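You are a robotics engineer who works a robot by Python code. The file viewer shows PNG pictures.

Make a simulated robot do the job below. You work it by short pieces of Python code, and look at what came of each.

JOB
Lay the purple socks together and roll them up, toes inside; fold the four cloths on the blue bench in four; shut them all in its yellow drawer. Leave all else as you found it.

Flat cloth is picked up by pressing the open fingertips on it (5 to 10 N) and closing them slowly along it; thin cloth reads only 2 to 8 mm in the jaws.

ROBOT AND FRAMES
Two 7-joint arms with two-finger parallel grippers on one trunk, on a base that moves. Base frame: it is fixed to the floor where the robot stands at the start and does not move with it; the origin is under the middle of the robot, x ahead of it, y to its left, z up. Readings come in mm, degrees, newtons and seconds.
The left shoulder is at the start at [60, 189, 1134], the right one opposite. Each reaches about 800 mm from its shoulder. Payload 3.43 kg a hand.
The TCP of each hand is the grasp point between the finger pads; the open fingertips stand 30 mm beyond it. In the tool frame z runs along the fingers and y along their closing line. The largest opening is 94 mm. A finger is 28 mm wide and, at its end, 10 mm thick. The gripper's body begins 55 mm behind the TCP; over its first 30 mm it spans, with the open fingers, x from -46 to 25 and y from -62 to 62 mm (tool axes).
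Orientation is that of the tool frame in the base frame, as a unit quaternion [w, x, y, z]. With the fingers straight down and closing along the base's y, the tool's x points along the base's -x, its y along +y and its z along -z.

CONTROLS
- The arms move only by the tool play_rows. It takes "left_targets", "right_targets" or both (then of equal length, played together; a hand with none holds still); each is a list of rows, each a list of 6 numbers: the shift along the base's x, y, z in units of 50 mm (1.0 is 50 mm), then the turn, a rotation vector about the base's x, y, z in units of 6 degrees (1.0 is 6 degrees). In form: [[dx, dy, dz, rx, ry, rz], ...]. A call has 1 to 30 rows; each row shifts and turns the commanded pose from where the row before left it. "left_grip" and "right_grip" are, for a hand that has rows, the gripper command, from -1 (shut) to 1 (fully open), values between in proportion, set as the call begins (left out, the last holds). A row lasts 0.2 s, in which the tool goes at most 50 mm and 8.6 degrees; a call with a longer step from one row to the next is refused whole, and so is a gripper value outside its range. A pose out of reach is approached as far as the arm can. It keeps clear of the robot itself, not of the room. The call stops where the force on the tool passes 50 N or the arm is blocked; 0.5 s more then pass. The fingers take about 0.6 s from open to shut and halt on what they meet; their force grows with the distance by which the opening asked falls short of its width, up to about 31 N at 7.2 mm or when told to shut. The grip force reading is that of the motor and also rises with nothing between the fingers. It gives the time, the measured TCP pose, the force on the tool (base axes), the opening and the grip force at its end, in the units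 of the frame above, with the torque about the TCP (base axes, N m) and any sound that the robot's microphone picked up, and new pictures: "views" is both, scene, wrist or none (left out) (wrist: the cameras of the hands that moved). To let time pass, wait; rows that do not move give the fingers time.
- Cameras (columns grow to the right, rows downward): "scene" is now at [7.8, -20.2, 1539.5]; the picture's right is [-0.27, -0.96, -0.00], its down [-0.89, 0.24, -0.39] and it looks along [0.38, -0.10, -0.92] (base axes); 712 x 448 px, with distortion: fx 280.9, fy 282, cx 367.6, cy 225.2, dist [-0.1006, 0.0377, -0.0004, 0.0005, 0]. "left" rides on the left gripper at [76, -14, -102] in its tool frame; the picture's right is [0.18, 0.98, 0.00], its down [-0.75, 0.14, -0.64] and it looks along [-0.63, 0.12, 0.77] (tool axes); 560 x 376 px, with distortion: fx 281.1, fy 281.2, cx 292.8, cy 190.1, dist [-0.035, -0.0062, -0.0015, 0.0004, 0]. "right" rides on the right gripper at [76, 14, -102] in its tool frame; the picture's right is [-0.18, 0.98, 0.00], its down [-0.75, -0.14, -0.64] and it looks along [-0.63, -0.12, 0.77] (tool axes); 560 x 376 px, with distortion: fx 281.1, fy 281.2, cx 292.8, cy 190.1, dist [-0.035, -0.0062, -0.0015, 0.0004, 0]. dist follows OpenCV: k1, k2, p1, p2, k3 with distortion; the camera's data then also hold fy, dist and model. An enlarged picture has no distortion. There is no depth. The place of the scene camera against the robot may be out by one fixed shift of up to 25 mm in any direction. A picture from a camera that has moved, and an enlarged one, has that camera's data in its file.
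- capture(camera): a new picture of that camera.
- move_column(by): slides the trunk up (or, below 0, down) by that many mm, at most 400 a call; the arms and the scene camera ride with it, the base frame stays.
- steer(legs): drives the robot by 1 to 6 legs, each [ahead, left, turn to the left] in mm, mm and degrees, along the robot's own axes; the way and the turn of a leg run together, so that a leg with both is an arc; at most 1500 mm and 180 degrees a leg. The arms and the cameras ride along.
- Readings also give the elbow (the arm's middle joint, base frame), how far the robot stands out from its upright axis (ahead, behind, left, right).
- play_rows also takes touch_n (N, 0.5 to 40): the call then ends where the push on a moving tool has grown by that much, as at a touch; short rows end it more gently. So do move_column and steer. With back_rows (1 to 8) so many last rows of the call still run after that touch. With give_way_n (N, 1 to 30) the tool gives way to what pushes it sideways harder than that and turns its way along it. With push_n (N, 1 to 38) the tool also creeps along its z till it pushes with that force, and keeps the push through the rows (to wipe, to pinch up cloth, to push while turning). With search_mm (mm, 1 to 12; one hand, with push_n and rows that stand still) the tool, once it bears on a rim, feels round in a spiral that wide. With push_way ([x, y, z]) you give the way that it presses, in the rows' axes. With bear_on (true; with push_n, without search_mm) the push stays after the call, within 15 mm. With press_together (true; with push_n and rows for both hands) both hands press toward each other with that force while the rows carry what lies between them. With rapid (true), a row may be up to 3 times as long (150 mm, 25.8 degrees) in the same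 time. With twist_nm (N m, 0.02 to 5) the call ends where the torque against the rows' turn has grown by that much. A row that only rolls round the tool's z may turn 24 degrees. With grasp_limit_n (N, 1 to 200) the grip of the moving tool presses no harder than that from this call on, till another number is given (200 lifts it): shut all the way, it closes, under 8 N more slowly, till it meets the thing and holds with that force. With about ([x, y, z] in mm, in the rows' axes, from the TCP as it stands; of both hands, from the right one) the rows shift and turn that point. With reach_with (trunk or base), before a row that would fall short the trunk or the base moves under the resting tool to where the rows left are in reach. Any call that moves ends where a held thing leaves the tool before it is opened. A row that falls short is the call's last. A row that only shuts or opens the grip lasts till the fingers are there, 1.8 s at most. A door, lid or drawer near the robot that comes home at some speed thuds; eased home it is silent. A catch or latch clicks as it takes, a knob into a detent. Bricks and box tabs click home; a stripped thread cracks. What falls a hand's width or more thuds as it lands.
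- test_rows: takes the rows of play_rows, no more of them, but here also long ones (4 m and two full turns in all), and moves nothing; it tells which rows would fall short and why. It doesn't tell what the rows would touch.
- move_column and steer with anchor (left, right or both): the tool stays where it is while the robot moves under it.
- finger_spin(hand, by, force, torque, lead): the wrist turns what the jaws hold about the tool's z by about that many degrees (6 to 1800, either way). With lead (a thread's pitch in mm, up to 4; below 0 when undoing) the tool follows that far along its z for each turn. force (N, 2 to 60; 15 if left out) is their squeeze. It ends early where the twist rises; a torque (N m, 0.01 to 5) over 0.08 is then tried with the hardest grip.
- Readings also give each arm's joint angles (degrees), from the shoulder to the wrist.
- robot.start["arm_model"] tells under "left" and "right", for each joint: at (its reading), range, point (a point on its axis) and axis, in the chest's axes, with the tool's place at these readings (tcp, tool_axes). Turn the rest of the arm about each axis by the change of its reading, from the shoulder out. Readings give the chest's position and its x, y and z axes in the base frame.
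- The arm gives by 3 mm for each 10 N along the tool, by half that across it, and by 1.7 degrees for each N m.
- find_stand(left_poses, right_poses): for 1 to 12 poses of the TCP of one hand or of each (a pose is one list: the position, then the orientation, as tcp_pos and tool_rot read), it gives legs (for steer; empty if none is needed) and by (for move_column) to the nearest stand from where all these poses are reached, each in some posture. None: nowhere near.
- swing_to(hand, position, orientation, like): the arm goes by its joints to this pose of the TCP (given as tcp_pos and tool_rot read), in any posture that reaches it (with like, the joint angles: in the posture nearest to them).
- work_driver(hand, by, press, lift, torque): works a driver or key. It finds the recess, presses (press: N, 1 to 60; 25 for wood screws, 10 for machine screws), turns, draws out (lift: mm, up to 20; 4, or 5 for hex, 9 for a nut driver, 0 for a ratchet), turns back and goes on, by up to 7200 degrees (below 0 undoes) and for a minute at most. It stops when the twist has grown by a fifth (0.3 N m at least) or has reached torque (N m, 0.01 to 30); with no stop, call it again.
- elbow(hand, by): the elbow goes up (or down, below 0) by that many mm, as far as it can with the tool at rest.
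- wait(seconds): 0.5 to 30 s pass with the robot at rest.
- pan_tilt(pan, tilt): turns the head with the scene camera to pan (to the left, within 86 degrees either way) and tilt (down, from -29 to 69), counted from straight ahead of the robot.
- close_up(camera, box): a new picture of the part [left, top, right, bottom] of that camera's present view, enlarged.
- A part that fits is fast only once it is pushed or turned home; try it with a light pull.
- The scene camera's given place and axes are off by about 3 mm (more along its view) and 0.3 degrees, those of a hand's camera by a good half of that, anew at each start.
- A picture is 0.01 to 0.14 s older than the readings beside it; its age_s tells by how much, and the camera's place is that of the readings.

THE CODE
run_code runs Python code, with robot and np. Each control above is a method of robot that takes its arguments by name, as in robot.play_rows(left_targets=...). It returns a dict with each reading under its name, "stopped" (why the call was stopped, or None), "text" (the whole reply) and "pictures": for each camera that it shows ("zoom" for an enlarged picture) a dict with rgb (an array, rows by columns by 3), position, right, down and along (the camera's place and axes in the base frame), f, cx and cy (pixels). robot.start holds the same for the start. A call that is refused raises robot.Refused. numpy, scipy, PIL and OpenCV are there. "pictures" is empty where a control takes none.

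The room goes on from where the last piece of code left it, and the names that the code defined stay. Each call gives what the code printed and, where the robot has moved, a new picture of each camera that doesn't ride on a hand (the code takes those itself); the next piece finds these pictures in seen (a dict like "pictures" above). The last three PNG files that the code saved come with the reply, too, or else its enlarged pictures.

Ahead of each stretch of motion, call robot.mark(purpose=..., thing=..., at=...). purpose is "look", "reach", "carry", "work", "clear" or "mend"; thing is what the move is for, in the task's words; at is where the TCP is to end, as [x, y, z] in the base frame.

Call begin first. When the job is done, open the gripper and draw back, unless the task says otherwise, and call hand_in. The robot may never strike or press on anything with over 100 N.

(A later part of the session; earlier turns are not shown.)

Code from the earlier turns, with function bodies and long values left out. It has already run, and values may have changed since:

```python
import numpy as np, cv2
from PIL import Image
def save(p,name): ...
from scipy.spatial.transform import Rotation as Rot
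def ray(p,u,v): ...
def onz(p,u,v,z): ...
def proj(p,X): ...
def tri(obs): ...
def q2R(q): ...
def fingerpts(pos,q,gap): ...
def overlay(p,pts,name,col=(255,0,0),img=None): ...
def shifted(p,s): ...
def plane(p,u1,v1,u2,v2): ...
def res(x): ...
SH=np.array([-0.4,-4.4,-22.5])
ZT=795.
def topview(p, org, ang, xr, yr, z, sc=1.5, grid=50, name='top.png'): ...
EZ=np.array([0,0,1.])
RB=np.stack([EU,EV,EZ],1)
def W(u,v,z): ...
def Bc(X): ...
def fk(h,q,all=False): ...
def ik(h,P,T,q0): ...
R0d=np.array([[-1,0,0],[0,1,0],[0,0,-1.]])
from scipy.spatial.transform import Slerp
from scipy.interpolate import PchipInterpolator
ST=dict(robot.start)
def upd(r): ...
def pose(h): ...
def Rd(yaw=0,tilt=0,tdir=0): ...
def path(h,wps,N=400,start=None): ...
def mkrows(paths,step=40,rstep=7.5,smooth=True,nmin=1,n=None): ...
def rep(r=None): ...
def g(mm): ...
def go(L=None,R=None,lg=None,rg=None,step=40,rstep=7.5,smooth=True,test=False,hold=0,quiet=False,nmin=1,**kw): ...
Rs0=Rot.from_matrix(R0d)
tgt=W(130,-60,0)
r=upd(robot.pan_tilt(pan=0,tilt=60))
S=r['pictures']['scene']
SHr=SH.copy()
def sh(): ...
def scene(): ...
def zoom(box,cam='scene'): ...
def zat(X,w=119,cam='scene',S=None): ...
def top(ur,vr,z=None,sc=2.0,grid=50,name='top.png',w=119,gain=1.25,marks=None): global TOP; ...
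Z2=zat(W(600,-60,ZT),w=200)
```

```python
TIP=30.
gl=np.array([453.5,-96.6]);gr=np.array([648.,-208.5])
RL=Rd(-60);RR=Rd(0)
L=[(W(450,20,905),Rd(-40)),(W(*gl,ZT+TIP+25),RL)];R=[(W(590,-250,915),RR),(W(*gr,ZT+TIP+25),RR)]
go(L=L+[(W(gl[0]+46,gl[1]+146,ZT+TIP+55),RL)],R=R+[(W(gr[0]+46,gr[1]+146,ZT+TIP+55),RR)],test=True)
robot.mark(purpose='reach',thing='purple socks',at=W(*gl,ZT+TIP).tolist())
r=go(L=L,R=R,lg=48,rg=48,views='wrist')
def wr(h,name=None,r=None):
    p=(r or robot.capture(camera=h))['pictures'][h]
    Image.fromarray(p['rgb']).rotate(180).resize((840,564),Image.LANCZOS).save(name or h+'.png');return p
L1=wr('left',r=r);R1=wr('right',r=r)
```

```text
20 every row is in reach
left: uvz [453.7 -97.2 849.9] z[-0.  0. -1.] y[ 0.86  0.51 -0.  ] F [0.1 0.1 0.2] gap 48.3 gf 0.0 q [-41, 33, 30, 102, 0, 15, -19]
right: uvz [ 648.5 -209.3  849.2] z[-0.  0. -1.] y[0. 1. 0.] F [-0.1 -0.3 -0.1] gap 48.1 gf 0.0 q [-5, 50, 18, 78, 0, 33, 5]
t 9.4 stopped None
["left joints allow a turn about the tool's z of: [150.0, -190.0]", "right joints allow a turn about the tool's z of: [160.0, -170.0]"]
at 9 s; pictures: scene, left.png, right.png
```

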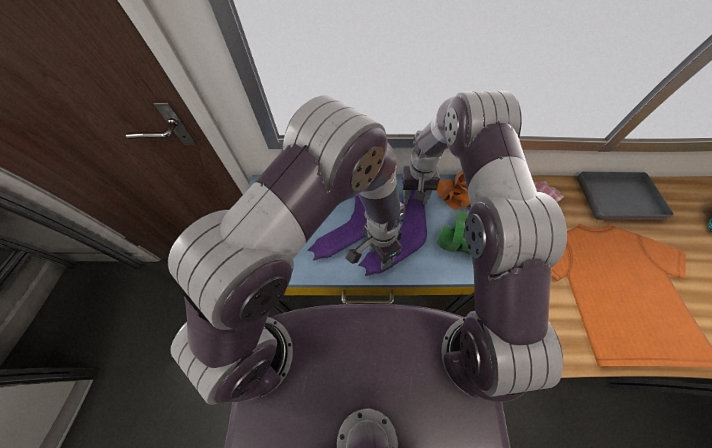

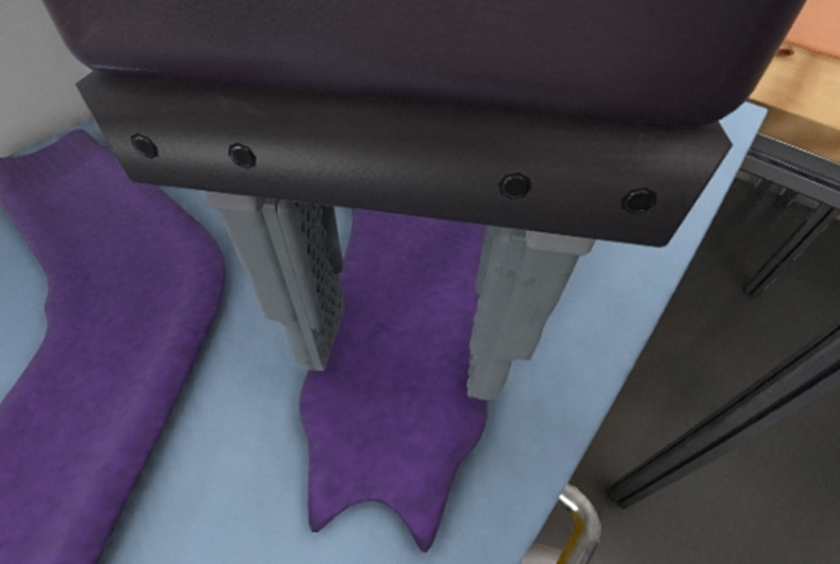

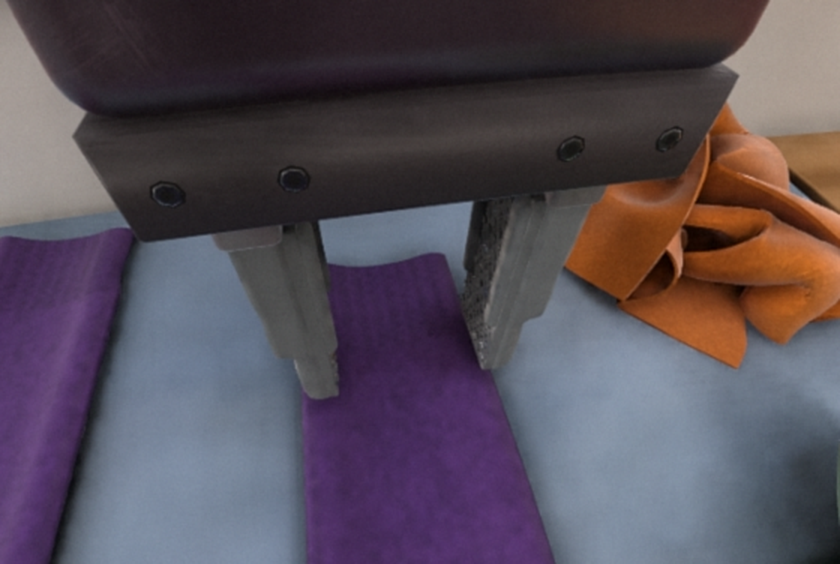

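```python
def hp(x,y): return (559.5-(x+.5)/1.5,375.5-(y+.5)/1.5)
for z in(790,797,804):
    print(z,[Bc(onz(L1,*hp(*xy),z)).round(0)[:2] for xy in[(313,530),(424,551)]],[Bc(onz(R1,*hp(*xy),z)).round(0)[:2] for xy in[(443,255),(132,230),(305,500),(525,500),(738,366)]])
print('map: toe (441,-39) (411,-58); cuff (702,-241), A cuff (748,-94); edges -173,-243; orange (621,-340)')
S=scene()
def mp(u,v,z=ZT,S=None):
    S=S or scene(); return (S,*proj(S,W(u,v,z))[0])
for m,p,xy in[((441,-39),L1,(313,530)),((411,-58),L1,(424,551)),((702,-241),R1,(443,255)),((621,-340),R1,(738,366))]:
    X,e=tri([mp(*m,S=S),(p,*hp(*xy))]);print(Bc(X).round(1),e)
```

```text
790 [array([440., -38.]), array([408., -58.])] [array([ 715., -245.]), array([766., -79.]), array([ 611., -168.]), array([ 596., -244.]), array([ 628., -356.])]
797 [array([438., -38.]), array([407., -57.])] [array([ 709., -243.]), array([758., -84.]), array([ 609., -170.]), array([ 595., -242.]), array([ 625., -349.])]
804 [array([436., -38.]), array([407., -57.])] [array([ 703., -241.]), array([749., -89.]), array([ 607., -171.]), array([ 594., -240.]), array([ 623., -342.])]
map: toe (441,-39) (411,-58); cuff (702,-241), A cuff (748,-94); edges -173,-243; orange (621,-340)
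[435.4 -39.  808.7] [0.5, 0.5]
[407.5 -57.4 803.8] [0.8, 0.8]
[ 658.8 -226.2  853. ] [1.0, 1.0]
[ 619.4 -338.9  803.7] [3.7, 3.7]
at 9 s; pictures: none, as the robot has not moved
```

```python
def dz(h,d): 
    p,R=pose(h);return [(p+np.array([0,0,d]),None)]
r=go(L=[(W(453,-96.6,815),RL)],R=[(W(649,-207,815),RR)],step=5,touch_n=3)
```

```text
left: uvz [453.5 -97.  835.6] z[ 0.  0. -1.] y[0.87 0.5  0.  ] F [-0.1  0.3  0. ] gap 48.3 gf 0.0 q [-41, 35, 31, 101, -1, 13, -18]
right: uvz [ 649.7 -208.4  836.7] z[-0.  0. -1.] y[0. 1. 0.] F [-0.2 -0.1  1.5] gap 48.1 gf 0.1 q [-5, 52, 18, 77, 0, 33, 5]
t 10.8 stopped stopped in row 5 (right hand): the force on the tool changed by as much as was asked; the commanded pose now lies on the row's line, as far along as the tool got
["left joints allow a turn about the tool's z of: [150.0, -190.0]", "right joints allow a turn about the tool's z of: [160.0, -170.0]", "stopped in row 5 (right hand): the force on the tool changed by as much as was asked; the commanded pose now lies on the row's line, as far along as the tool got"]
at 11 s; pictures: scene
```

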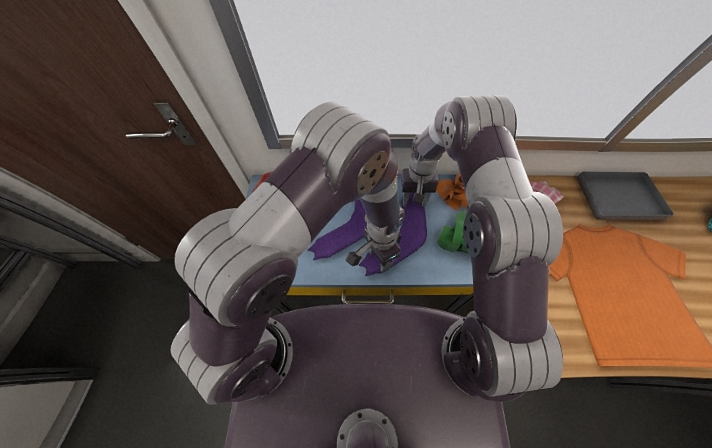

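```python
def still(hs,n=5,**kw):
    a={}
    for h in hs: a[h+'_targets']=[[0]*6]*n
    if 'lg' in kw: a['left_grip']=g(kw.pop('lg'))
    if 'rg' in kw: a['right_grip']=g(kw.pop('rg'))
    q=kw.pop('quiet',False)
    r=upd(robot.play_rows(**a,**kw))
    if not q: rep(r)
    return r
BOTH=('left','right')
r=still(BOTH,4,push_n=6,views='wrist');wr('left',r=r);wr('right',r=r);
```

```text
left: uvz [453.1 -97.4 829.9] z[ 0.  0. -1.] y[0.87 0.5  0.  ] F [0.4 0.6 3.8] gap 48.3 gf 0.0 q [-41, 36, 32, 100, -1, 13, -18]
right: uvz [ 649.7 -208.5  836.3] z[-0.  0. -1.] y[0. 1. 0.] F [-0.6  0.5  6.9] gap 48.1 gf 0.1 q [-5, 52, 18, 77, 0, 32, 5]
t 11.9 stopped None
["left joints allow a turn about the tool's z of: [150.0, -190.0]", "right joints allow a turn about the tool's z of: [160.0, -170.0]"]
at 12 s; pictures: scene, left.png, right.png
```

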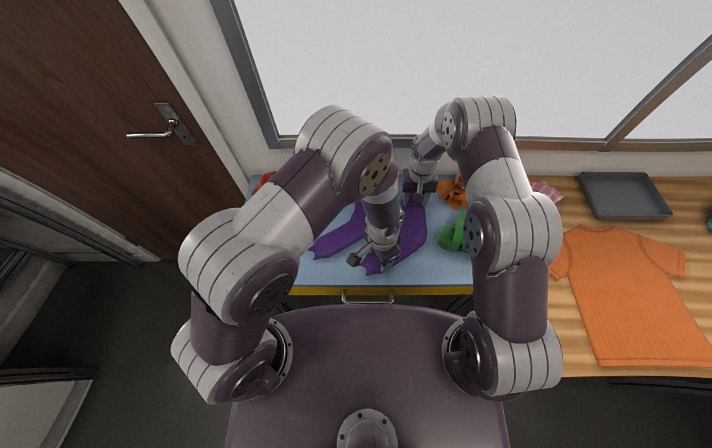

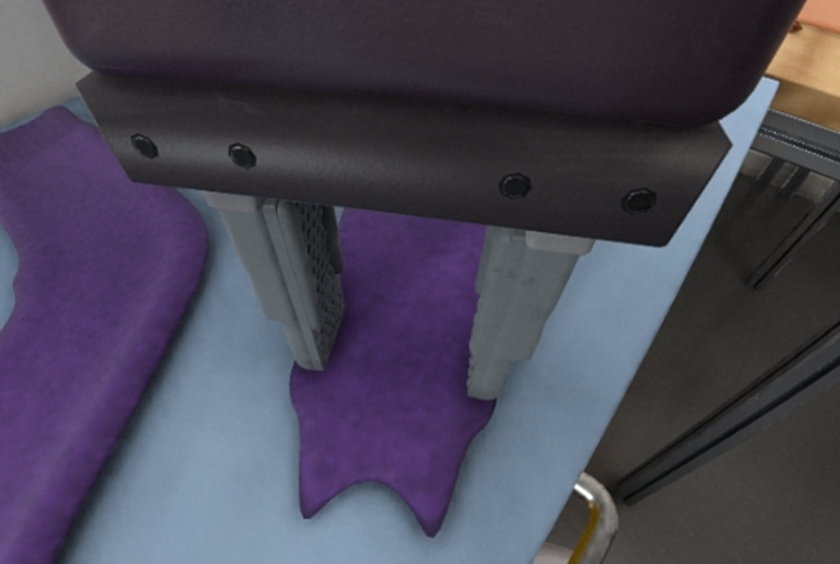

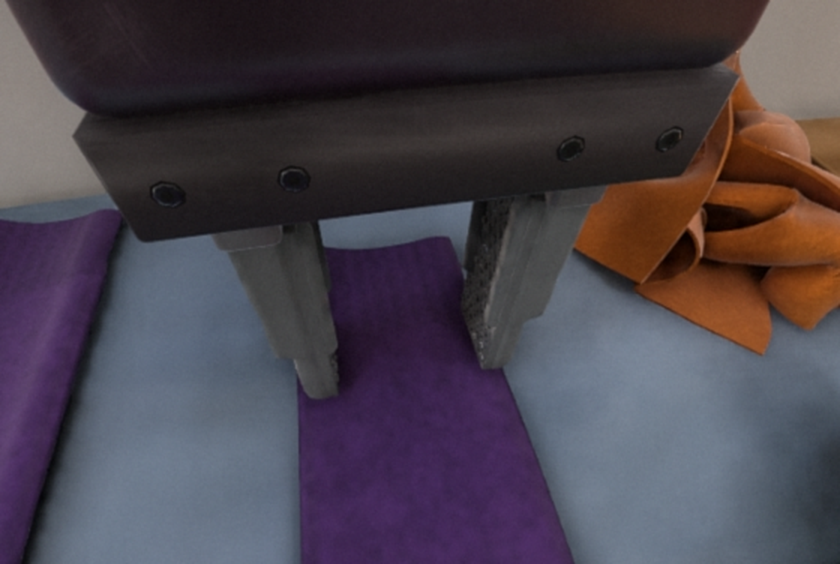

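```python
r=still(BOTH,8,push_n=6,lg=0,rg=0,grasp_limit_n=20,views='wrist');wr('left',r=r);wr('right',r=r);
```

```text
left: uvz [453.6 -97.1 829.8] z[ 0. -0. -1.] y[0.87 0.5  0.  ] F [ 0.4 -0.4  3.6] gap 3.6 gf 18.7 q [-40, 36, 32, 100, 0, 12, -20]
right: uvz [ 649.5 -208.4  836.3] z[-0.    0.01 -1.  ] y[0.   1.   0.01] F [-1.1  1.1  7.5] gap 4.0 gf 18.3 q [-5, 52, 18, 77, 0, 32, 4]
t 15.7 stopped None
["left joints allow a turn about the tool's z of: [150.0, -190.0]", "right joints allow a turn about the tool's z of: [160.0, -170.0]"]
at 16 s; pictures: scene, left.png, right.png
```

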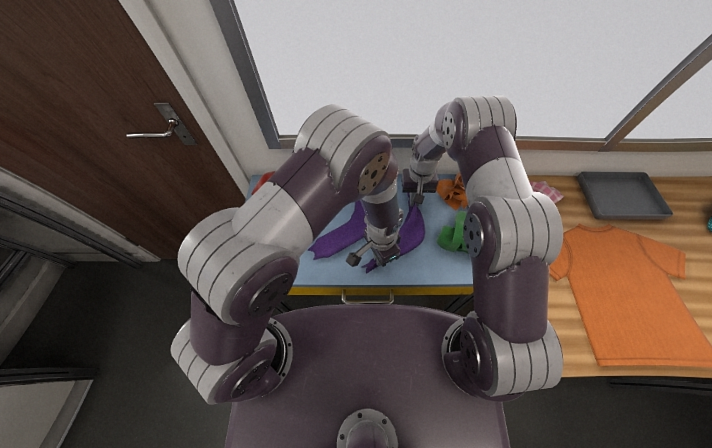

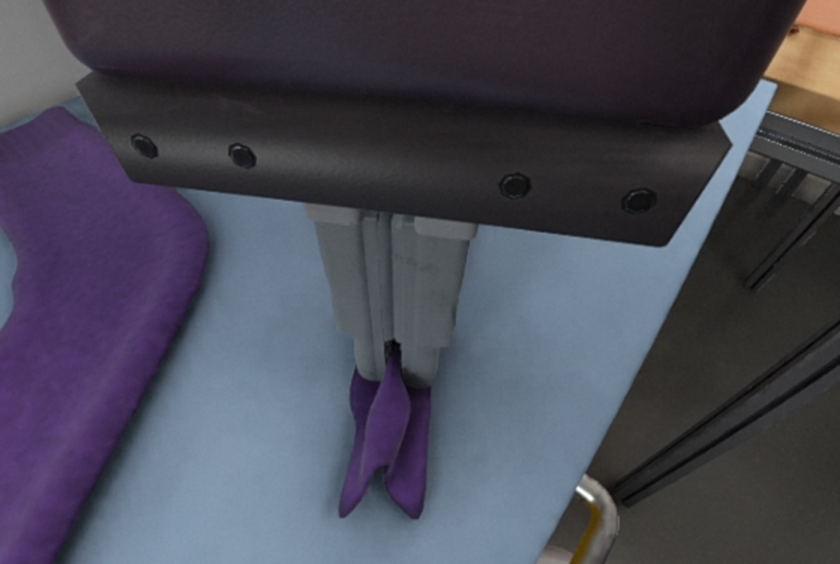

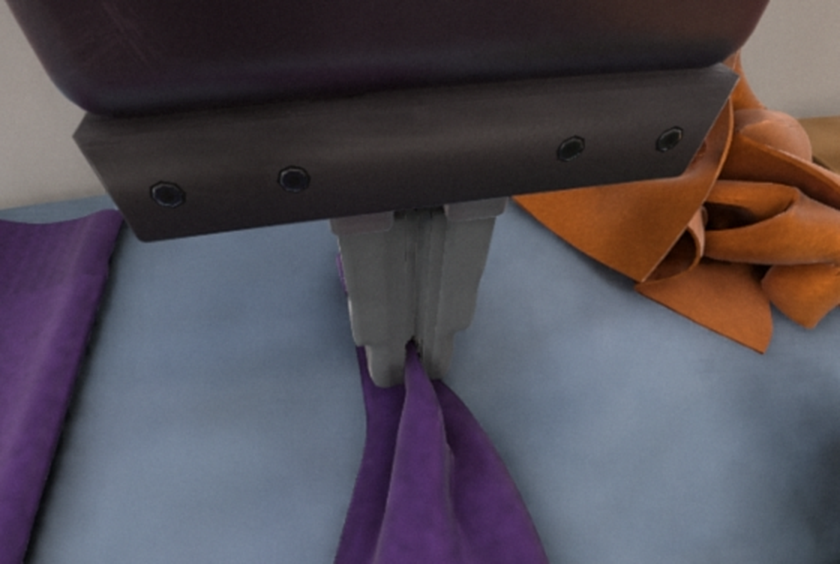

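```python
pl=Bc(pose('left')[0]);pr=Bc(pose('right')[0]);D=np.array([46,146.5,0])
robot.mark(purpose='carry',thing='purple socks',at=W(*(pl+D)).tolist())
r=go(L=[(W(*(pl+D*.08+[0,0,35])),None),(W(*(pl+D*.6+[0,0,45])),None),(W(*(pl+D*.95+[0,0,30])),None)],
     R=[(W(*(pr+D*.08+[0,0,35])),None),(W(*(pr+D*.6+[0,0,45])),None),(W(*(pr+D*.95+[0,0,30])),None)],step=22,views='wrist')
wr('left',r=r);wr('right',r=r);
save(zat(W(600,-20,ZT),w=170),'z.png')
```

```text
left: uvz [497.   43.3 857.5] z[-0.  0. -1.] y[0.87 0.5  0.  ] F [ 0.6 -0.1  0.1] gap 3.6 gf 19.0 q [-16, 28, 33, 108, 0, 12, -44]
right: uvz [692.3 -68.3 864.2] z[ 0.  0. -1.] y[0. 1. 0.] F [ 0.1  0.  -0.1] gap 4.0 gf 17.4 q [-20, 64, 9, 58, 0, 49, 20]
t 18.0 stopped None
["left joints allow a turn about the tool's z of: [130.0, -210.0]", "right joints allow a turn about the tool's z of: [150.0, -190.0]"]
at 18 s; pictures: scene, left.png, right.png, z.png
```

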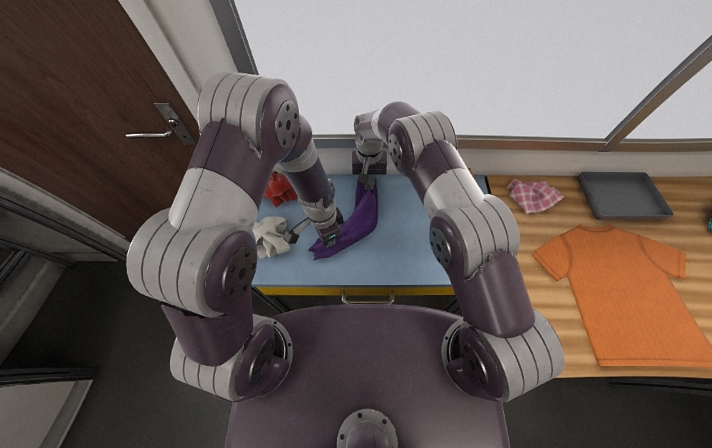

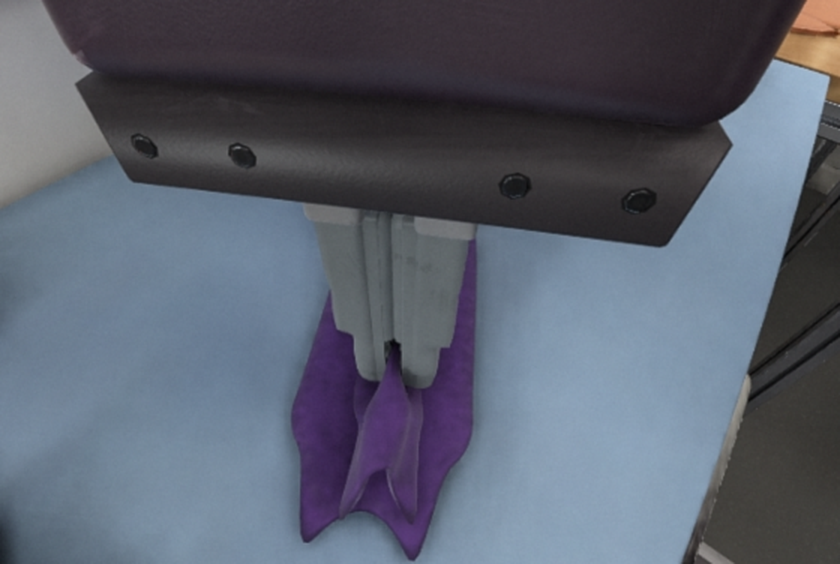

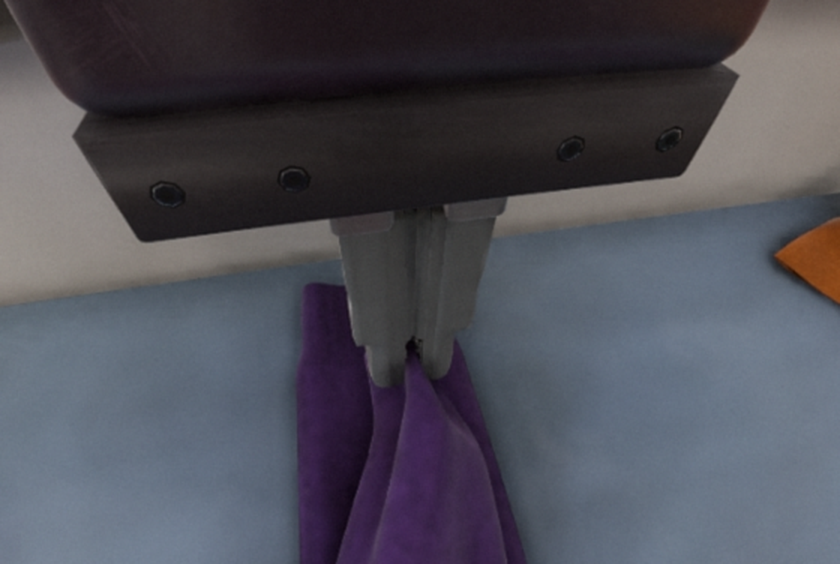

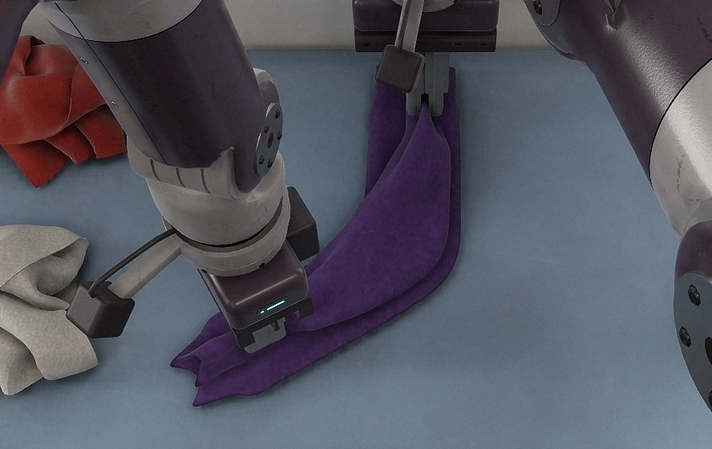

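```python
r=go(L=[(W(499.3,48.5,834),None)],R=[(W(695.5,-62,840),None)],step=10,hold=1)
r=still(BOTH,6,lg=48,rg=48,views='wrist');wr('left',r=r);wr('right',r=r);
save(zat(W(600,-20,ZT),w=170),'z.png')
```

```text
left: uvz [498.7  48.2 834.3] z[ 0.  0. -1.] y[0.87 0.5  0.  ] F [ 0.4 -0.3  0.5] gap 3.6 gf 18.9 q [-15, 31, 35, 105, 0, 9, -45]
right: uvz [695.6 -62.  840.1] z[ 0.  0. -1.] y[0. 1. 0.] F [-0.3  0.3  1.8] gap 4.0 gf 18.2 q [-20, 68, 8, 54, 0, 49, 20]
t 19.3 stopped None
["left joints allow a turn about the tool's z of: [120.0, -220.0]", "right joints allow a turn about the tool's z of: [150.0, -190.0]"]
left: uvz [499.2  47.8 833.8] z[-0.  0. -1.] y[ 0.87  0.5  -0.  ] F [-0.3  0.1 -0.1] gap 48.3 gf 0.1 q [-15, 31, 34, 105, 0, 9, -45]
right: uvz [695.7 -62.1 840. ] z[ 0.  0. -1.] y[0. 1. 0.] F [0.  0.4 0.6] gap 47.9 gf 0.2 q [-20, 68, 8, 54, 0, 49, 20]
t 26.3 stopped None
["left joints allow a turn about the tool's z of: [120.0, -210.0]", "right joints allow a turn about the tool's z of: [150.0, -190.0]"]
at 26 s; pictures: scene, left.png, right.png, z.png
```

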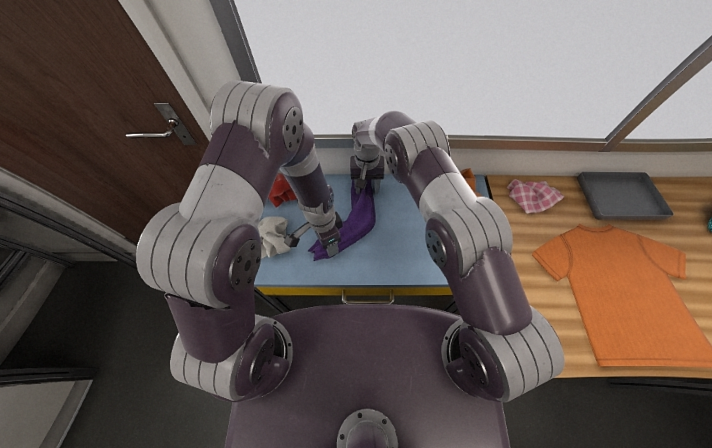

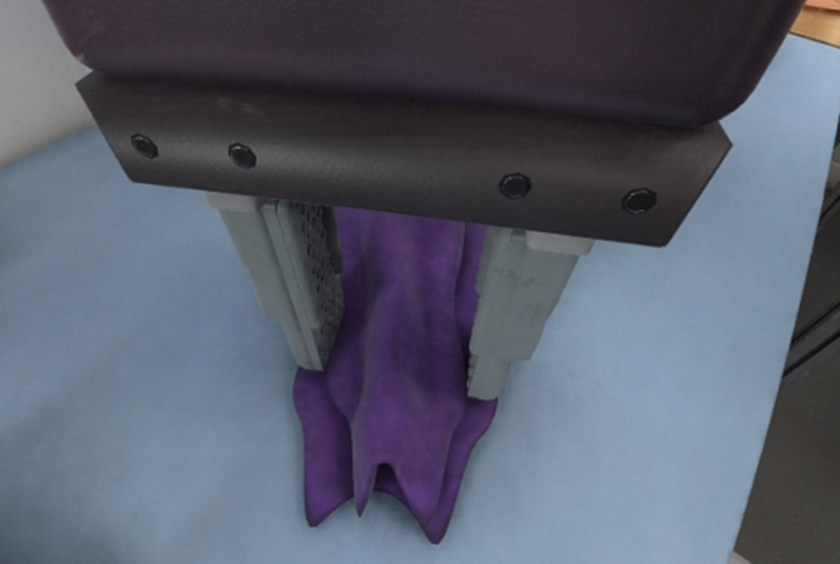

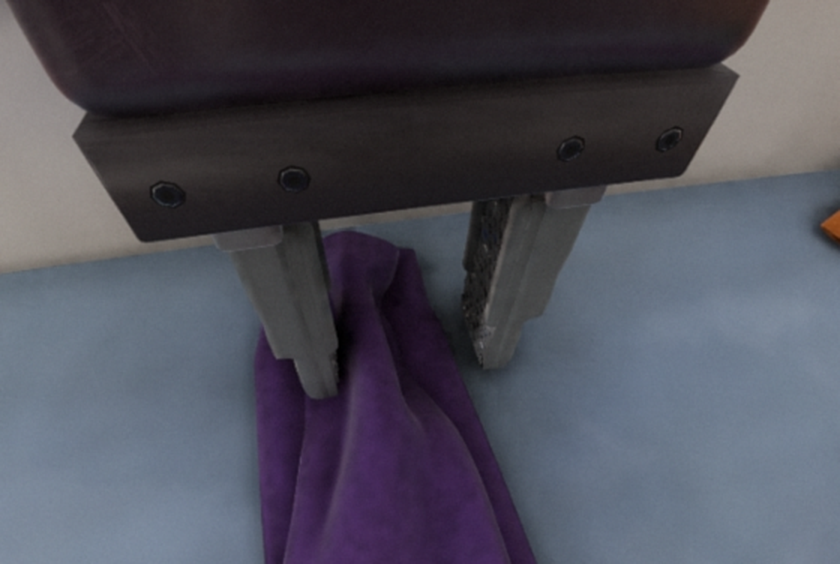

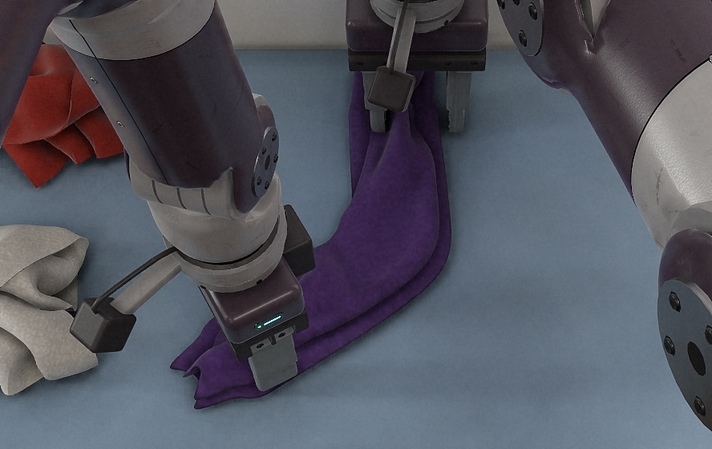

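```python
robot.mark(purpose='clear',thing='purple socks',at=W(470,130,900).tolist())
r=go(L=[(W(499,50,875),None),(W(465,135,905),None)],R=[(W(690,-64,880),None),(W(610,-190,905),None)],step=35)
top((400,800),(-200,200),sc=2.5);
wr('left');wr('right');
```

```text
left: uvz [464.6 134.6 905.4] z[-0. -0. -1.] y[ 0.87  0.49 -0.  ] F [-0.1  0.1  0.1] gap 48.3 gf 0.1 q [1, 14, 33, 120, 1, 13, -62]
right: uvz [ 610.1 -189.9  904. ] z[ 0.  0. -1.] y[-0.  1.  0.] F [ 0.  -0.1 -0.5] gap 47.9 gf 0.0 q [-8, 36, 22, 89, 0, 33, 8]
t 28.2 stopped None
["left joints allow a turn about the tool's z of: [110.0, -230.0]", "right joints allow a turn about the tool's z of: [160.0, -180.0]"]
at 28 s; pictures: scene, top.png, left.png, right.png
```

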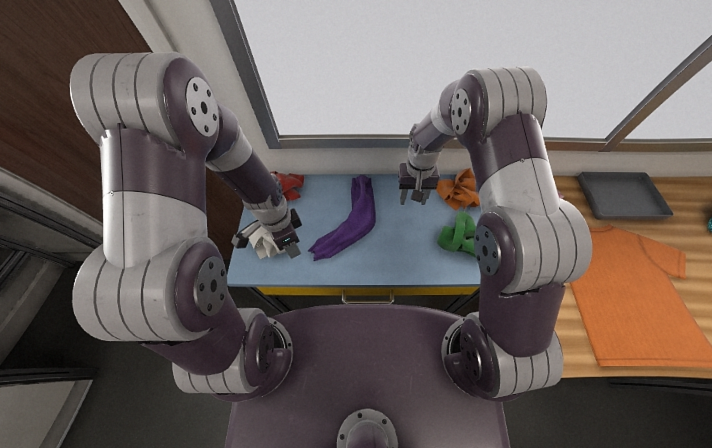

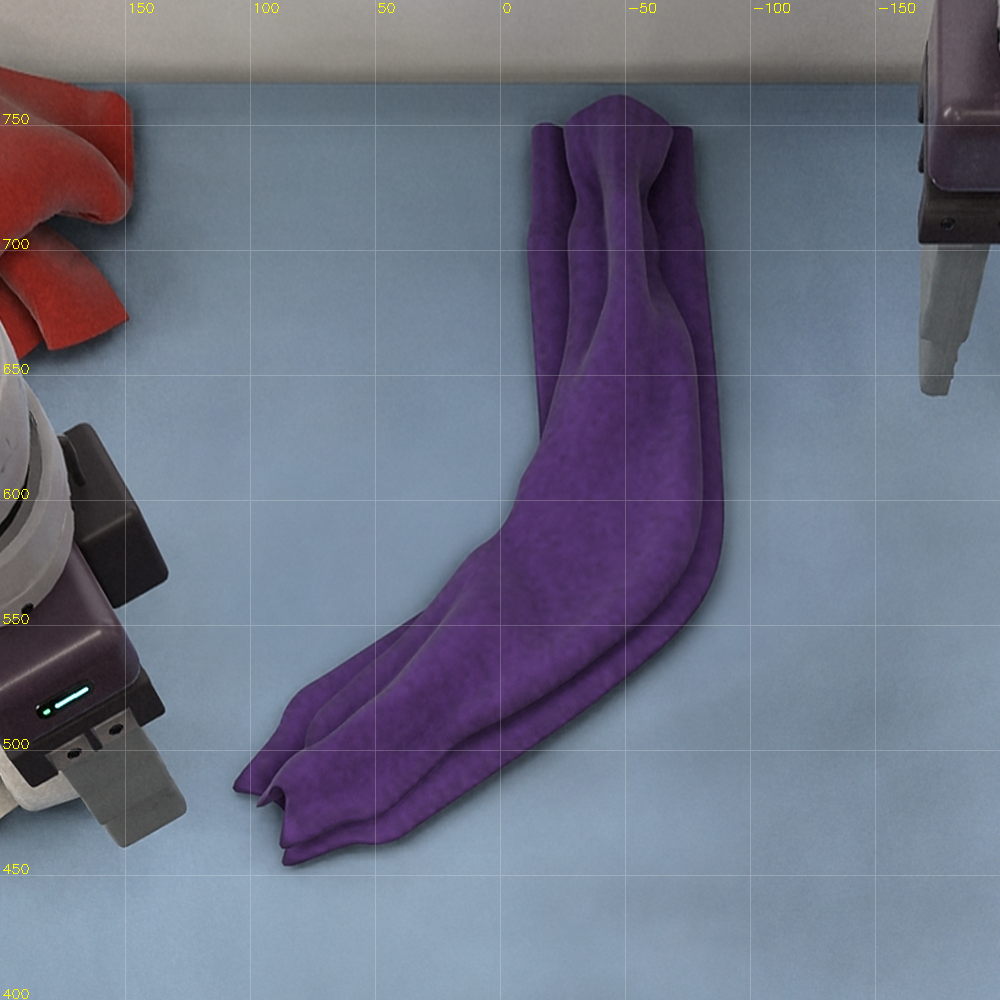

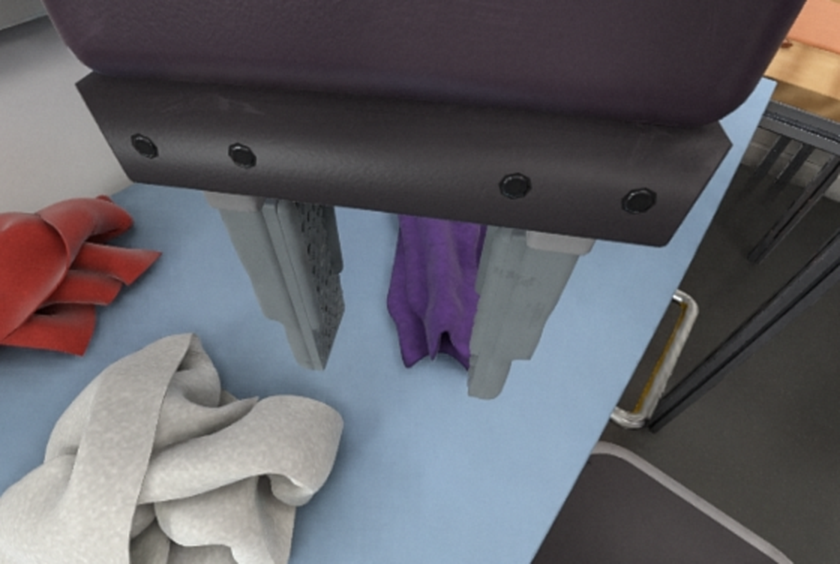

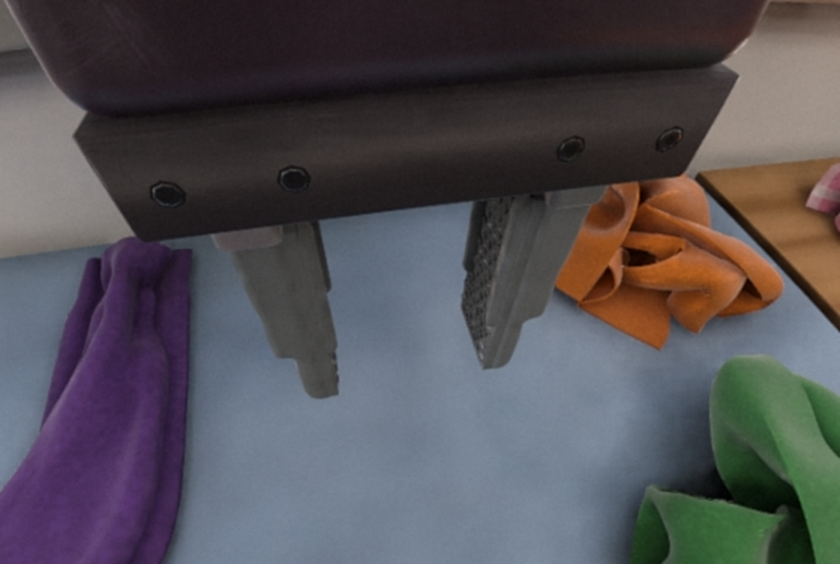

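```python
def hz(h,X,w=200,name=None,rot=True):
    p=zat(X,w=w,cam=h);im=Image.fromarray(np.clip(p['rgb']*1.3,0,255).astype(np.uint8))
    (im.rotate(180) if rot else im).save(name or h+'.png');return p
ra=hz('right',W(700,-50,805),w=180)
la=hz('left',W(485,70,805),w=140)
za=zat(W(690,-50,805),w=80);Image.fromarray(np.clip(za['rgb']*1.5,0,255).astype(np.uint8)).save('z.png')
```

```text
at 28 s; pictures: right.png, left.png, z.png
```

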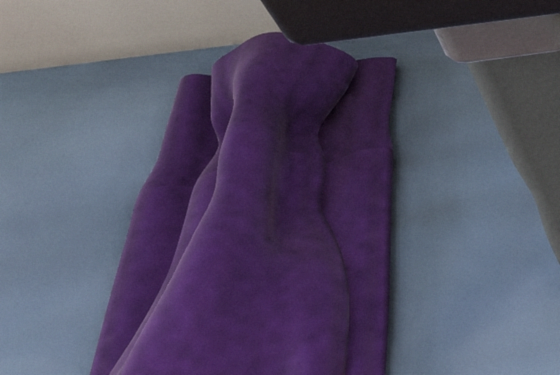

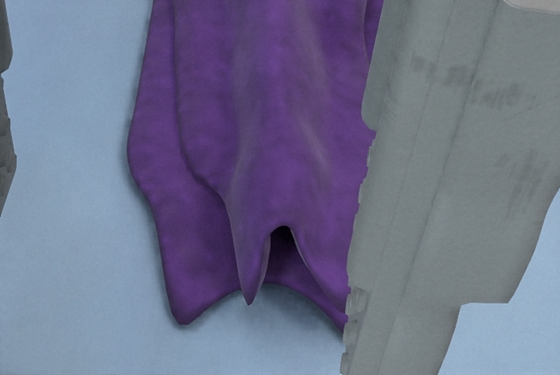

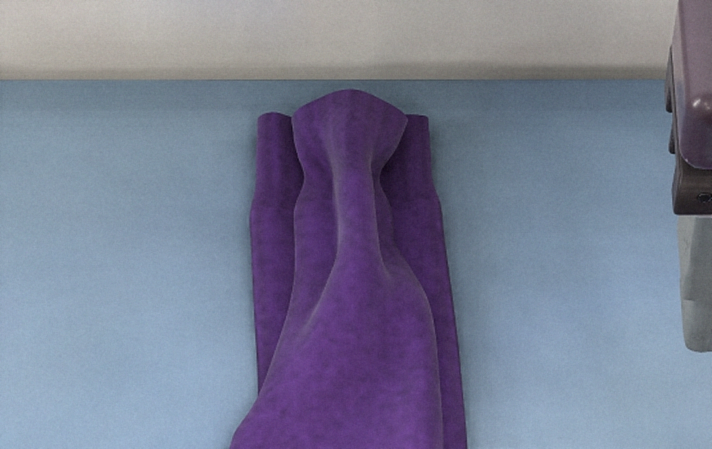

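```python
robot.mark(purpose='mend',thing='purple socks',at=W(688,-51,838).tolist())
r=go(R=[(W(670,-80,885),None),(W(688,-51,862),None)],L=[(W(450,190,930),Rd(-30)),(W(435,240,945),Rd(0))],rg=17,step=35,views='wrist')
hz('right',W(700,-50,805),w=220);
```

```text
left: uvz [435.3 240.5 945.2] z[ 0.  0. -1.] y[-0.01  1.    0.  ] F [-0.1 -0.   0. ] gap 48.3 gf 0.1 q [24, 8, 30, 123, 0, 19, -24]
right: uvz [687.4 -51.3 862.5] z[-0.  0. -1.] y[0. 1. 0.] F [-0.2 -0.1 -0.2] gap 16.7 gf 0.1 q [-22, 64, 10, 57, 0, 50, 22]
t 30.6 stopped None
["left joints allow a turn about the tool's z of: [150.0, -190.0]", "right joints allow a turn about the tool's z of: [150.0, -190.0]"]
at 31 s; pictures: scene, right.png
```

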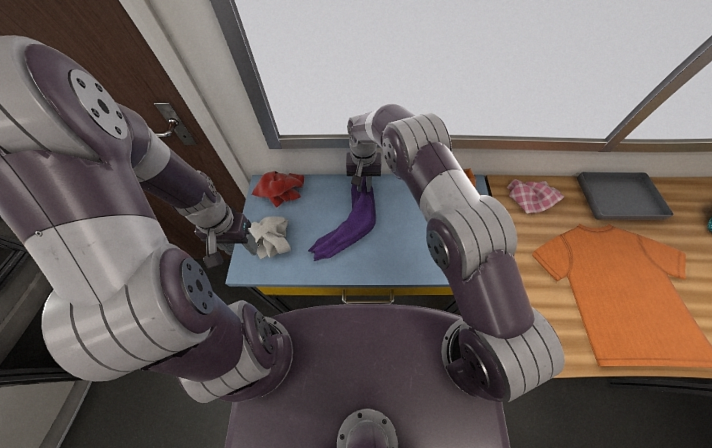

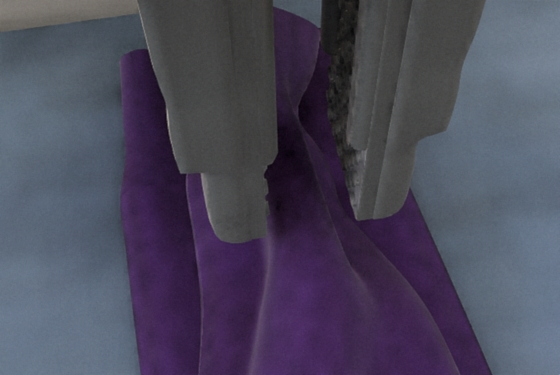

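```python
r=go(R=[(W(684,-49,834),None)],step=8,touch_n=2.5)
r=still(['right'],3,push_n=4);hz('right',W(700,-50,805),w=220,name='a.png')
r=still(['right'],4,push_n=4,rg=46);hz('right',W(700,-50,805),w=220,name='b.png');
```

```text
left: uvz [435.3 241.1 945.1] z[ 0.  0. -1.] y[-0.  1.  0.] F [-0.1 -0.1 -0.1] gap 48.3 gf 0.1 q [25, 8, 30, 123, 0, 19, -24]
right: uvz [684.5 -49.2 839.9] z[ 0.  0. -1.] y[0. 1. 0.] F [0.3 0.3 1.5] gap 16.7 gf 0.1 q [-22, 66, 10, 56, 0, 48, 22]
t 32.4 stopped stopped in row 4 (right hand): the force on the tool changed by as much as was asked; the commanded pose now lies on the row's line, as far along as the tool got
["right joints allow a turn about the tool's z of: [150.0, -190.0]", "stopped in row 4 (right hand): the force on the tool changed by as much as was asked; the commanded pose now lies on the row's line, as far along as the tool got"]
left: uvz [435.  241.1 945.2] z[ 0.  0. -1.] y[-0.  1.  0.] F [-0.3 -0.1 -0.1] gap 48.3 gf 0.0 q [25, 8, 30, 123, 0, 19, -24]
right: uvz [684.7 -49.4 839.2] z[ 0.  0. -1.] y[0. 1. 0.] F [0.1 0.  3.5] gap 16.7 gf 0.0 q [-22, 66, 10, 56, 0, 48, 22]
t 33.1 stopped None
["right joints allow a turn about the tool's z of: [150.0, -190.0]"]
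left: uvz [435.1 241.  945.2] z[ 0.  0. -1.] y[-0.  1.  0.] F [-0.2 -0.2 -0.2] gap 48.3 gf 0.0 q [25, 8, 30, 123, 0, 19, -24]
right: uvz [684.6 -49.8 838.9] z[ 0.  0. -1.] y[0. 1. 0.] F [-0.5 -0.7  3.7] gap 45.6 gf 0.0 q [-22, 66, 10, 56, 0, 48, 22]
t 34.3 stopped None
["right joints allow a turn about the tool's z of: [150.0, -190.0]"]
at 34 s; pictures: scene, a.png, b.png
```

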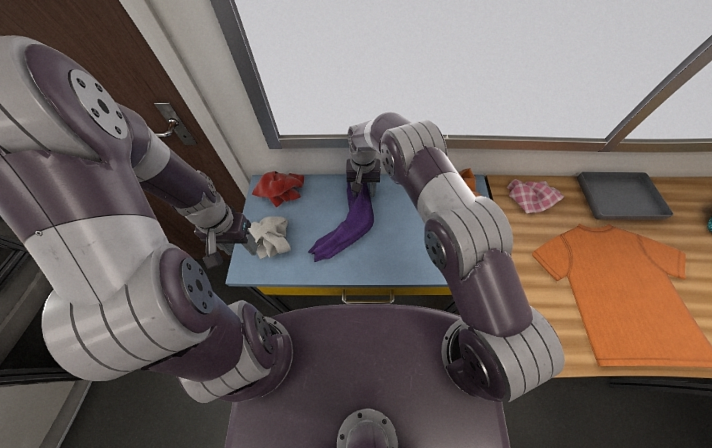

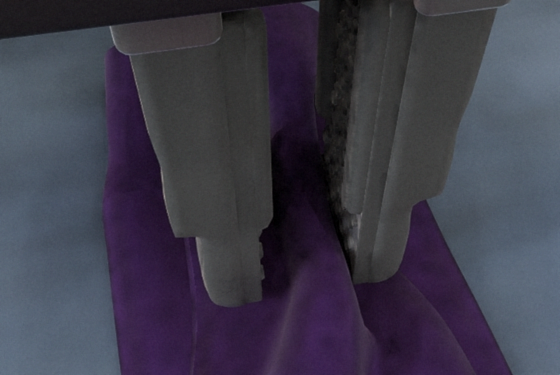

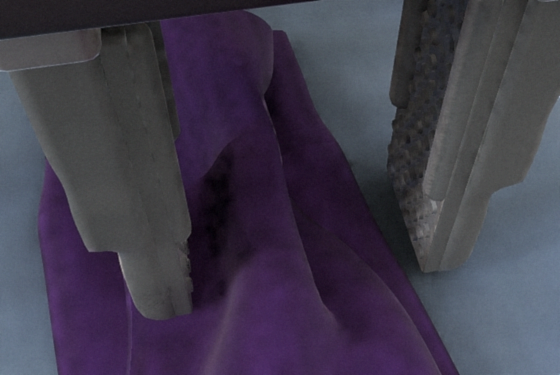

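```python
d0=np.array([0.5,-0.866,0]);c0=np.array([486.5,66.4,0])
go(R=[(W(680,-48,875),None),(W(*(c0+[0,0,865])),Rd(30)),(W(*(c0+[0,0,836])),Rd(30)),(W(*(c0+d0*50+[0,0,835])),Rd(30,55,120)),(W(*(c0+d0*0+[0,0,835])),Rd(30,35,-60))],test=True)
robot.mark(purpose='reach',thing='purple socks',at=W(486.5,66.4,836).tolist())
r=go(R=[(W(678,-46,875),None),(W(560,20,885),Rd(20)),(W(*(c0+[0,0,868])),Rd(30))],step=40)
r=still(['right'],1,rg=36,quiet=True) if False else None
hz('right',W(486,66,805),w=260);
top((400,800),(-150,200),sc=2.5);
```

```text
32 right hand would fall short: row 16 (row 16: the arm would meet the other arm; short by 5.0 mm and 4.0 degrees; the last pose is in reach with the trunk moved by 100.0 mm; with reach_with the robot looks for a place from which the rows are in reach)
left: uvz [435.6 240.7 945.1] z[ 0.  0. -1.] y[-0.  1.  0.] F [-0.1 -0.1 -0.1] gap 48.3 gf 0.0 q [24, 8, 30, 123, 0, 19, -24]
right: uvz [486.6  66.5 866.5] z[ 0.   -0.01 -1.  ] y[-0.51  0.86 -0.01] F [-0.4 -0.3 -0.1] gap 45.8 gf 0.1 q [-47, 42, 24, 84, -1, 31, 17]
t 36.3 stopped None
["right joints allow a turn about the tool's z of: [150.0, -190.0]"]
at 36 s; pictures: scene, right.png, top.png
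```

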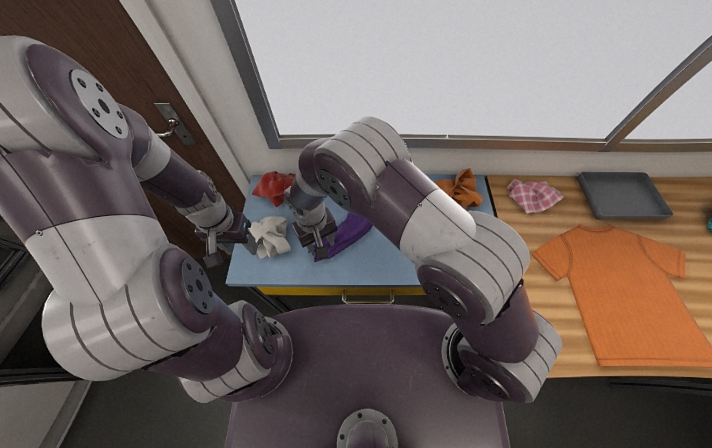

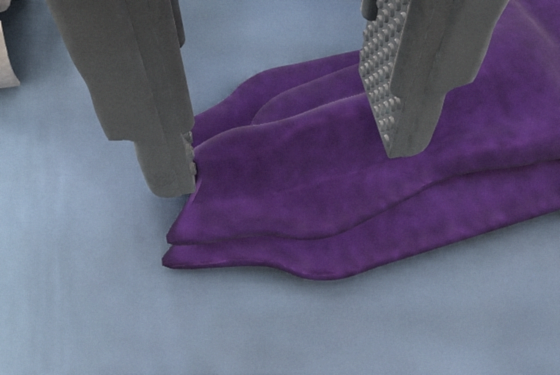

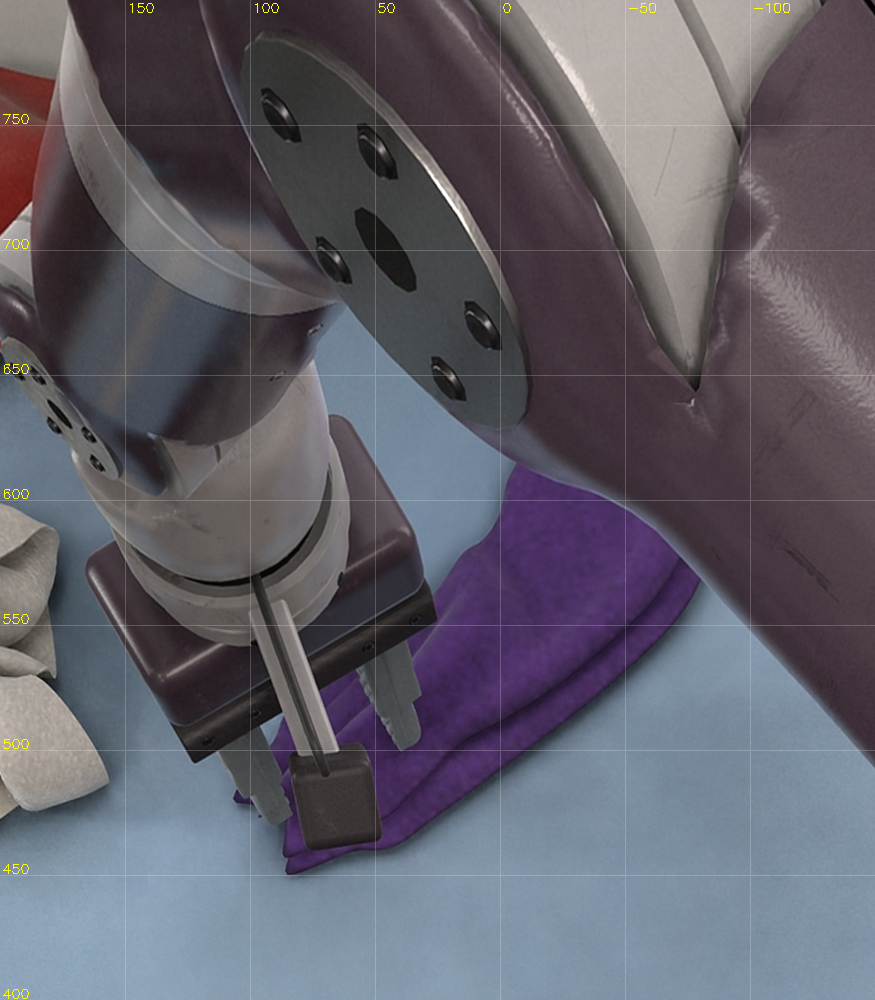

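```python
rz=hz('right',W(486,66,805),w=260)
def zp(p,x,y):
    H_,W_=p['rgb'].shape[:2];return (W_-1-x,H_-1-y)
for xy in[(163,265),(168,240),(325,278),(270,70),(550,225)]: print(xy,Bc(onz(rz,*zp(rz,*xy),803)).round(1))
def T(tip,R): return (W(*tip)-R.as_matrix()[:,2]*TIP,R)
def tip(h):
    p,R=pose(h);return Bc(p+R.as_matrix()[:,2]*TIP)
```

```text
(163, 265) [453.5  88.  803. ]
(168, 240) [460.2  89.8 803. ]
(325, 278) [465.2  45.2 803. ]
(270, 70) [525.3  83.  803. ]
(550, 225) [501.2 -11.5 803. ]
at 36 s; pictures: right.png
```

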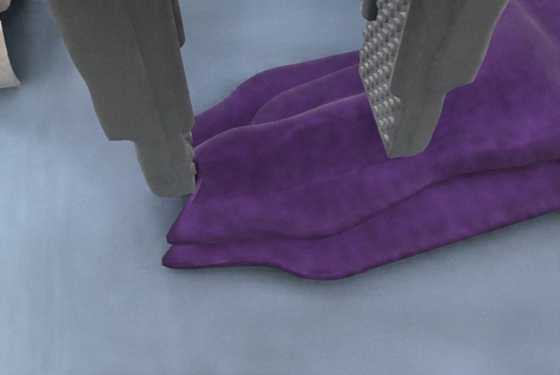

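```python
r=go(R=[(W(487.5,66,845),Rd(31))],rg=37,step=15,quiet=True)
r=go(R=[(W(487.5,66,828),Rd(31))],step=6,touch_n=3)
r=still(['right'],3,push_n=6);hz('right',W(486,66,805),w=260,name='a.png')
r=still(['right'],7,push_n=6,rg=0,grasp_limit_n=15);hz('right',W(486,66,805),w=260,name='b.png');
```

```text
left: uvz [435.3 241.3 945.1] z[ 0.  0. -1.] y[-0.  1.  0.] F [-0.3 -0.4  0.1] gap 48.3 gf 0.0 q [24, 8, 30, 123, 0, 19, -24]
right: uvz [487.   66.1 838.7] z[ 0.  0. -1.] y[-0.51  0.86  0.  ] F [-0.5  0.2  2.2] gap 36.7 gf 0.1 q [-47, 45, 25, 82, 0, 28, 16]
t 38.3 stopped stopped in row 3 (right hand): the force on the tool changed by as much as was asked; the commanded pose now lies on the row's line, as far along as the tool got
["right joints allow a turn about the tool's z of: [150.0, -180.0]", "stopped in row 3 (right hand): the force on the tool changed by as much as was asked; the commanded pose now lies on the row's line, as far along as the tool got"]
left: uvz [435.  241.1 945.2] z[ 0.  0. -1.] y[-0.  1.  0.] F [-0.1 -0.  -0.2] gap 48.3 gf 0.0 q [24, 8, 30, 123, 0, 19, -24]
right: uvz [487.2  66.1 838.2] z[ 0.  0. -1.] y[-0.51  0.86  0.  ] F [-0.3  0.4  5.1] gap 36.7 gf 0.0 q [-47, 45, 25, 82, 0, 28, 16]
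t 39.4 stopped None
["right joints allow a turn about the tool's z of: [150.0, -180.0]"]
left: uvz [435.  241.1 945.2] z[ 0.  0. -1.] y[-0.  1.  0.] F [-0.   0.1 -0.2] gap 48.3 gf 0.1 q [24, 8, 30, 123, 0, 19, -24]
right: uvz [487.7  66.9 838.6] z[ 0. -0. -1.] y[-0.52  0.86 -0.  ] F [-0.5 -0.2  5.4] gap 4.9 gf 14.9 q [-47, 46, 24, 82, 0, 28, 16]
t 42.6 stopped None
["right joints allow a turn about the tool's z of: [150.0, -180.0]"]
at 43 s; pictures: scene, a.png, b.png
```

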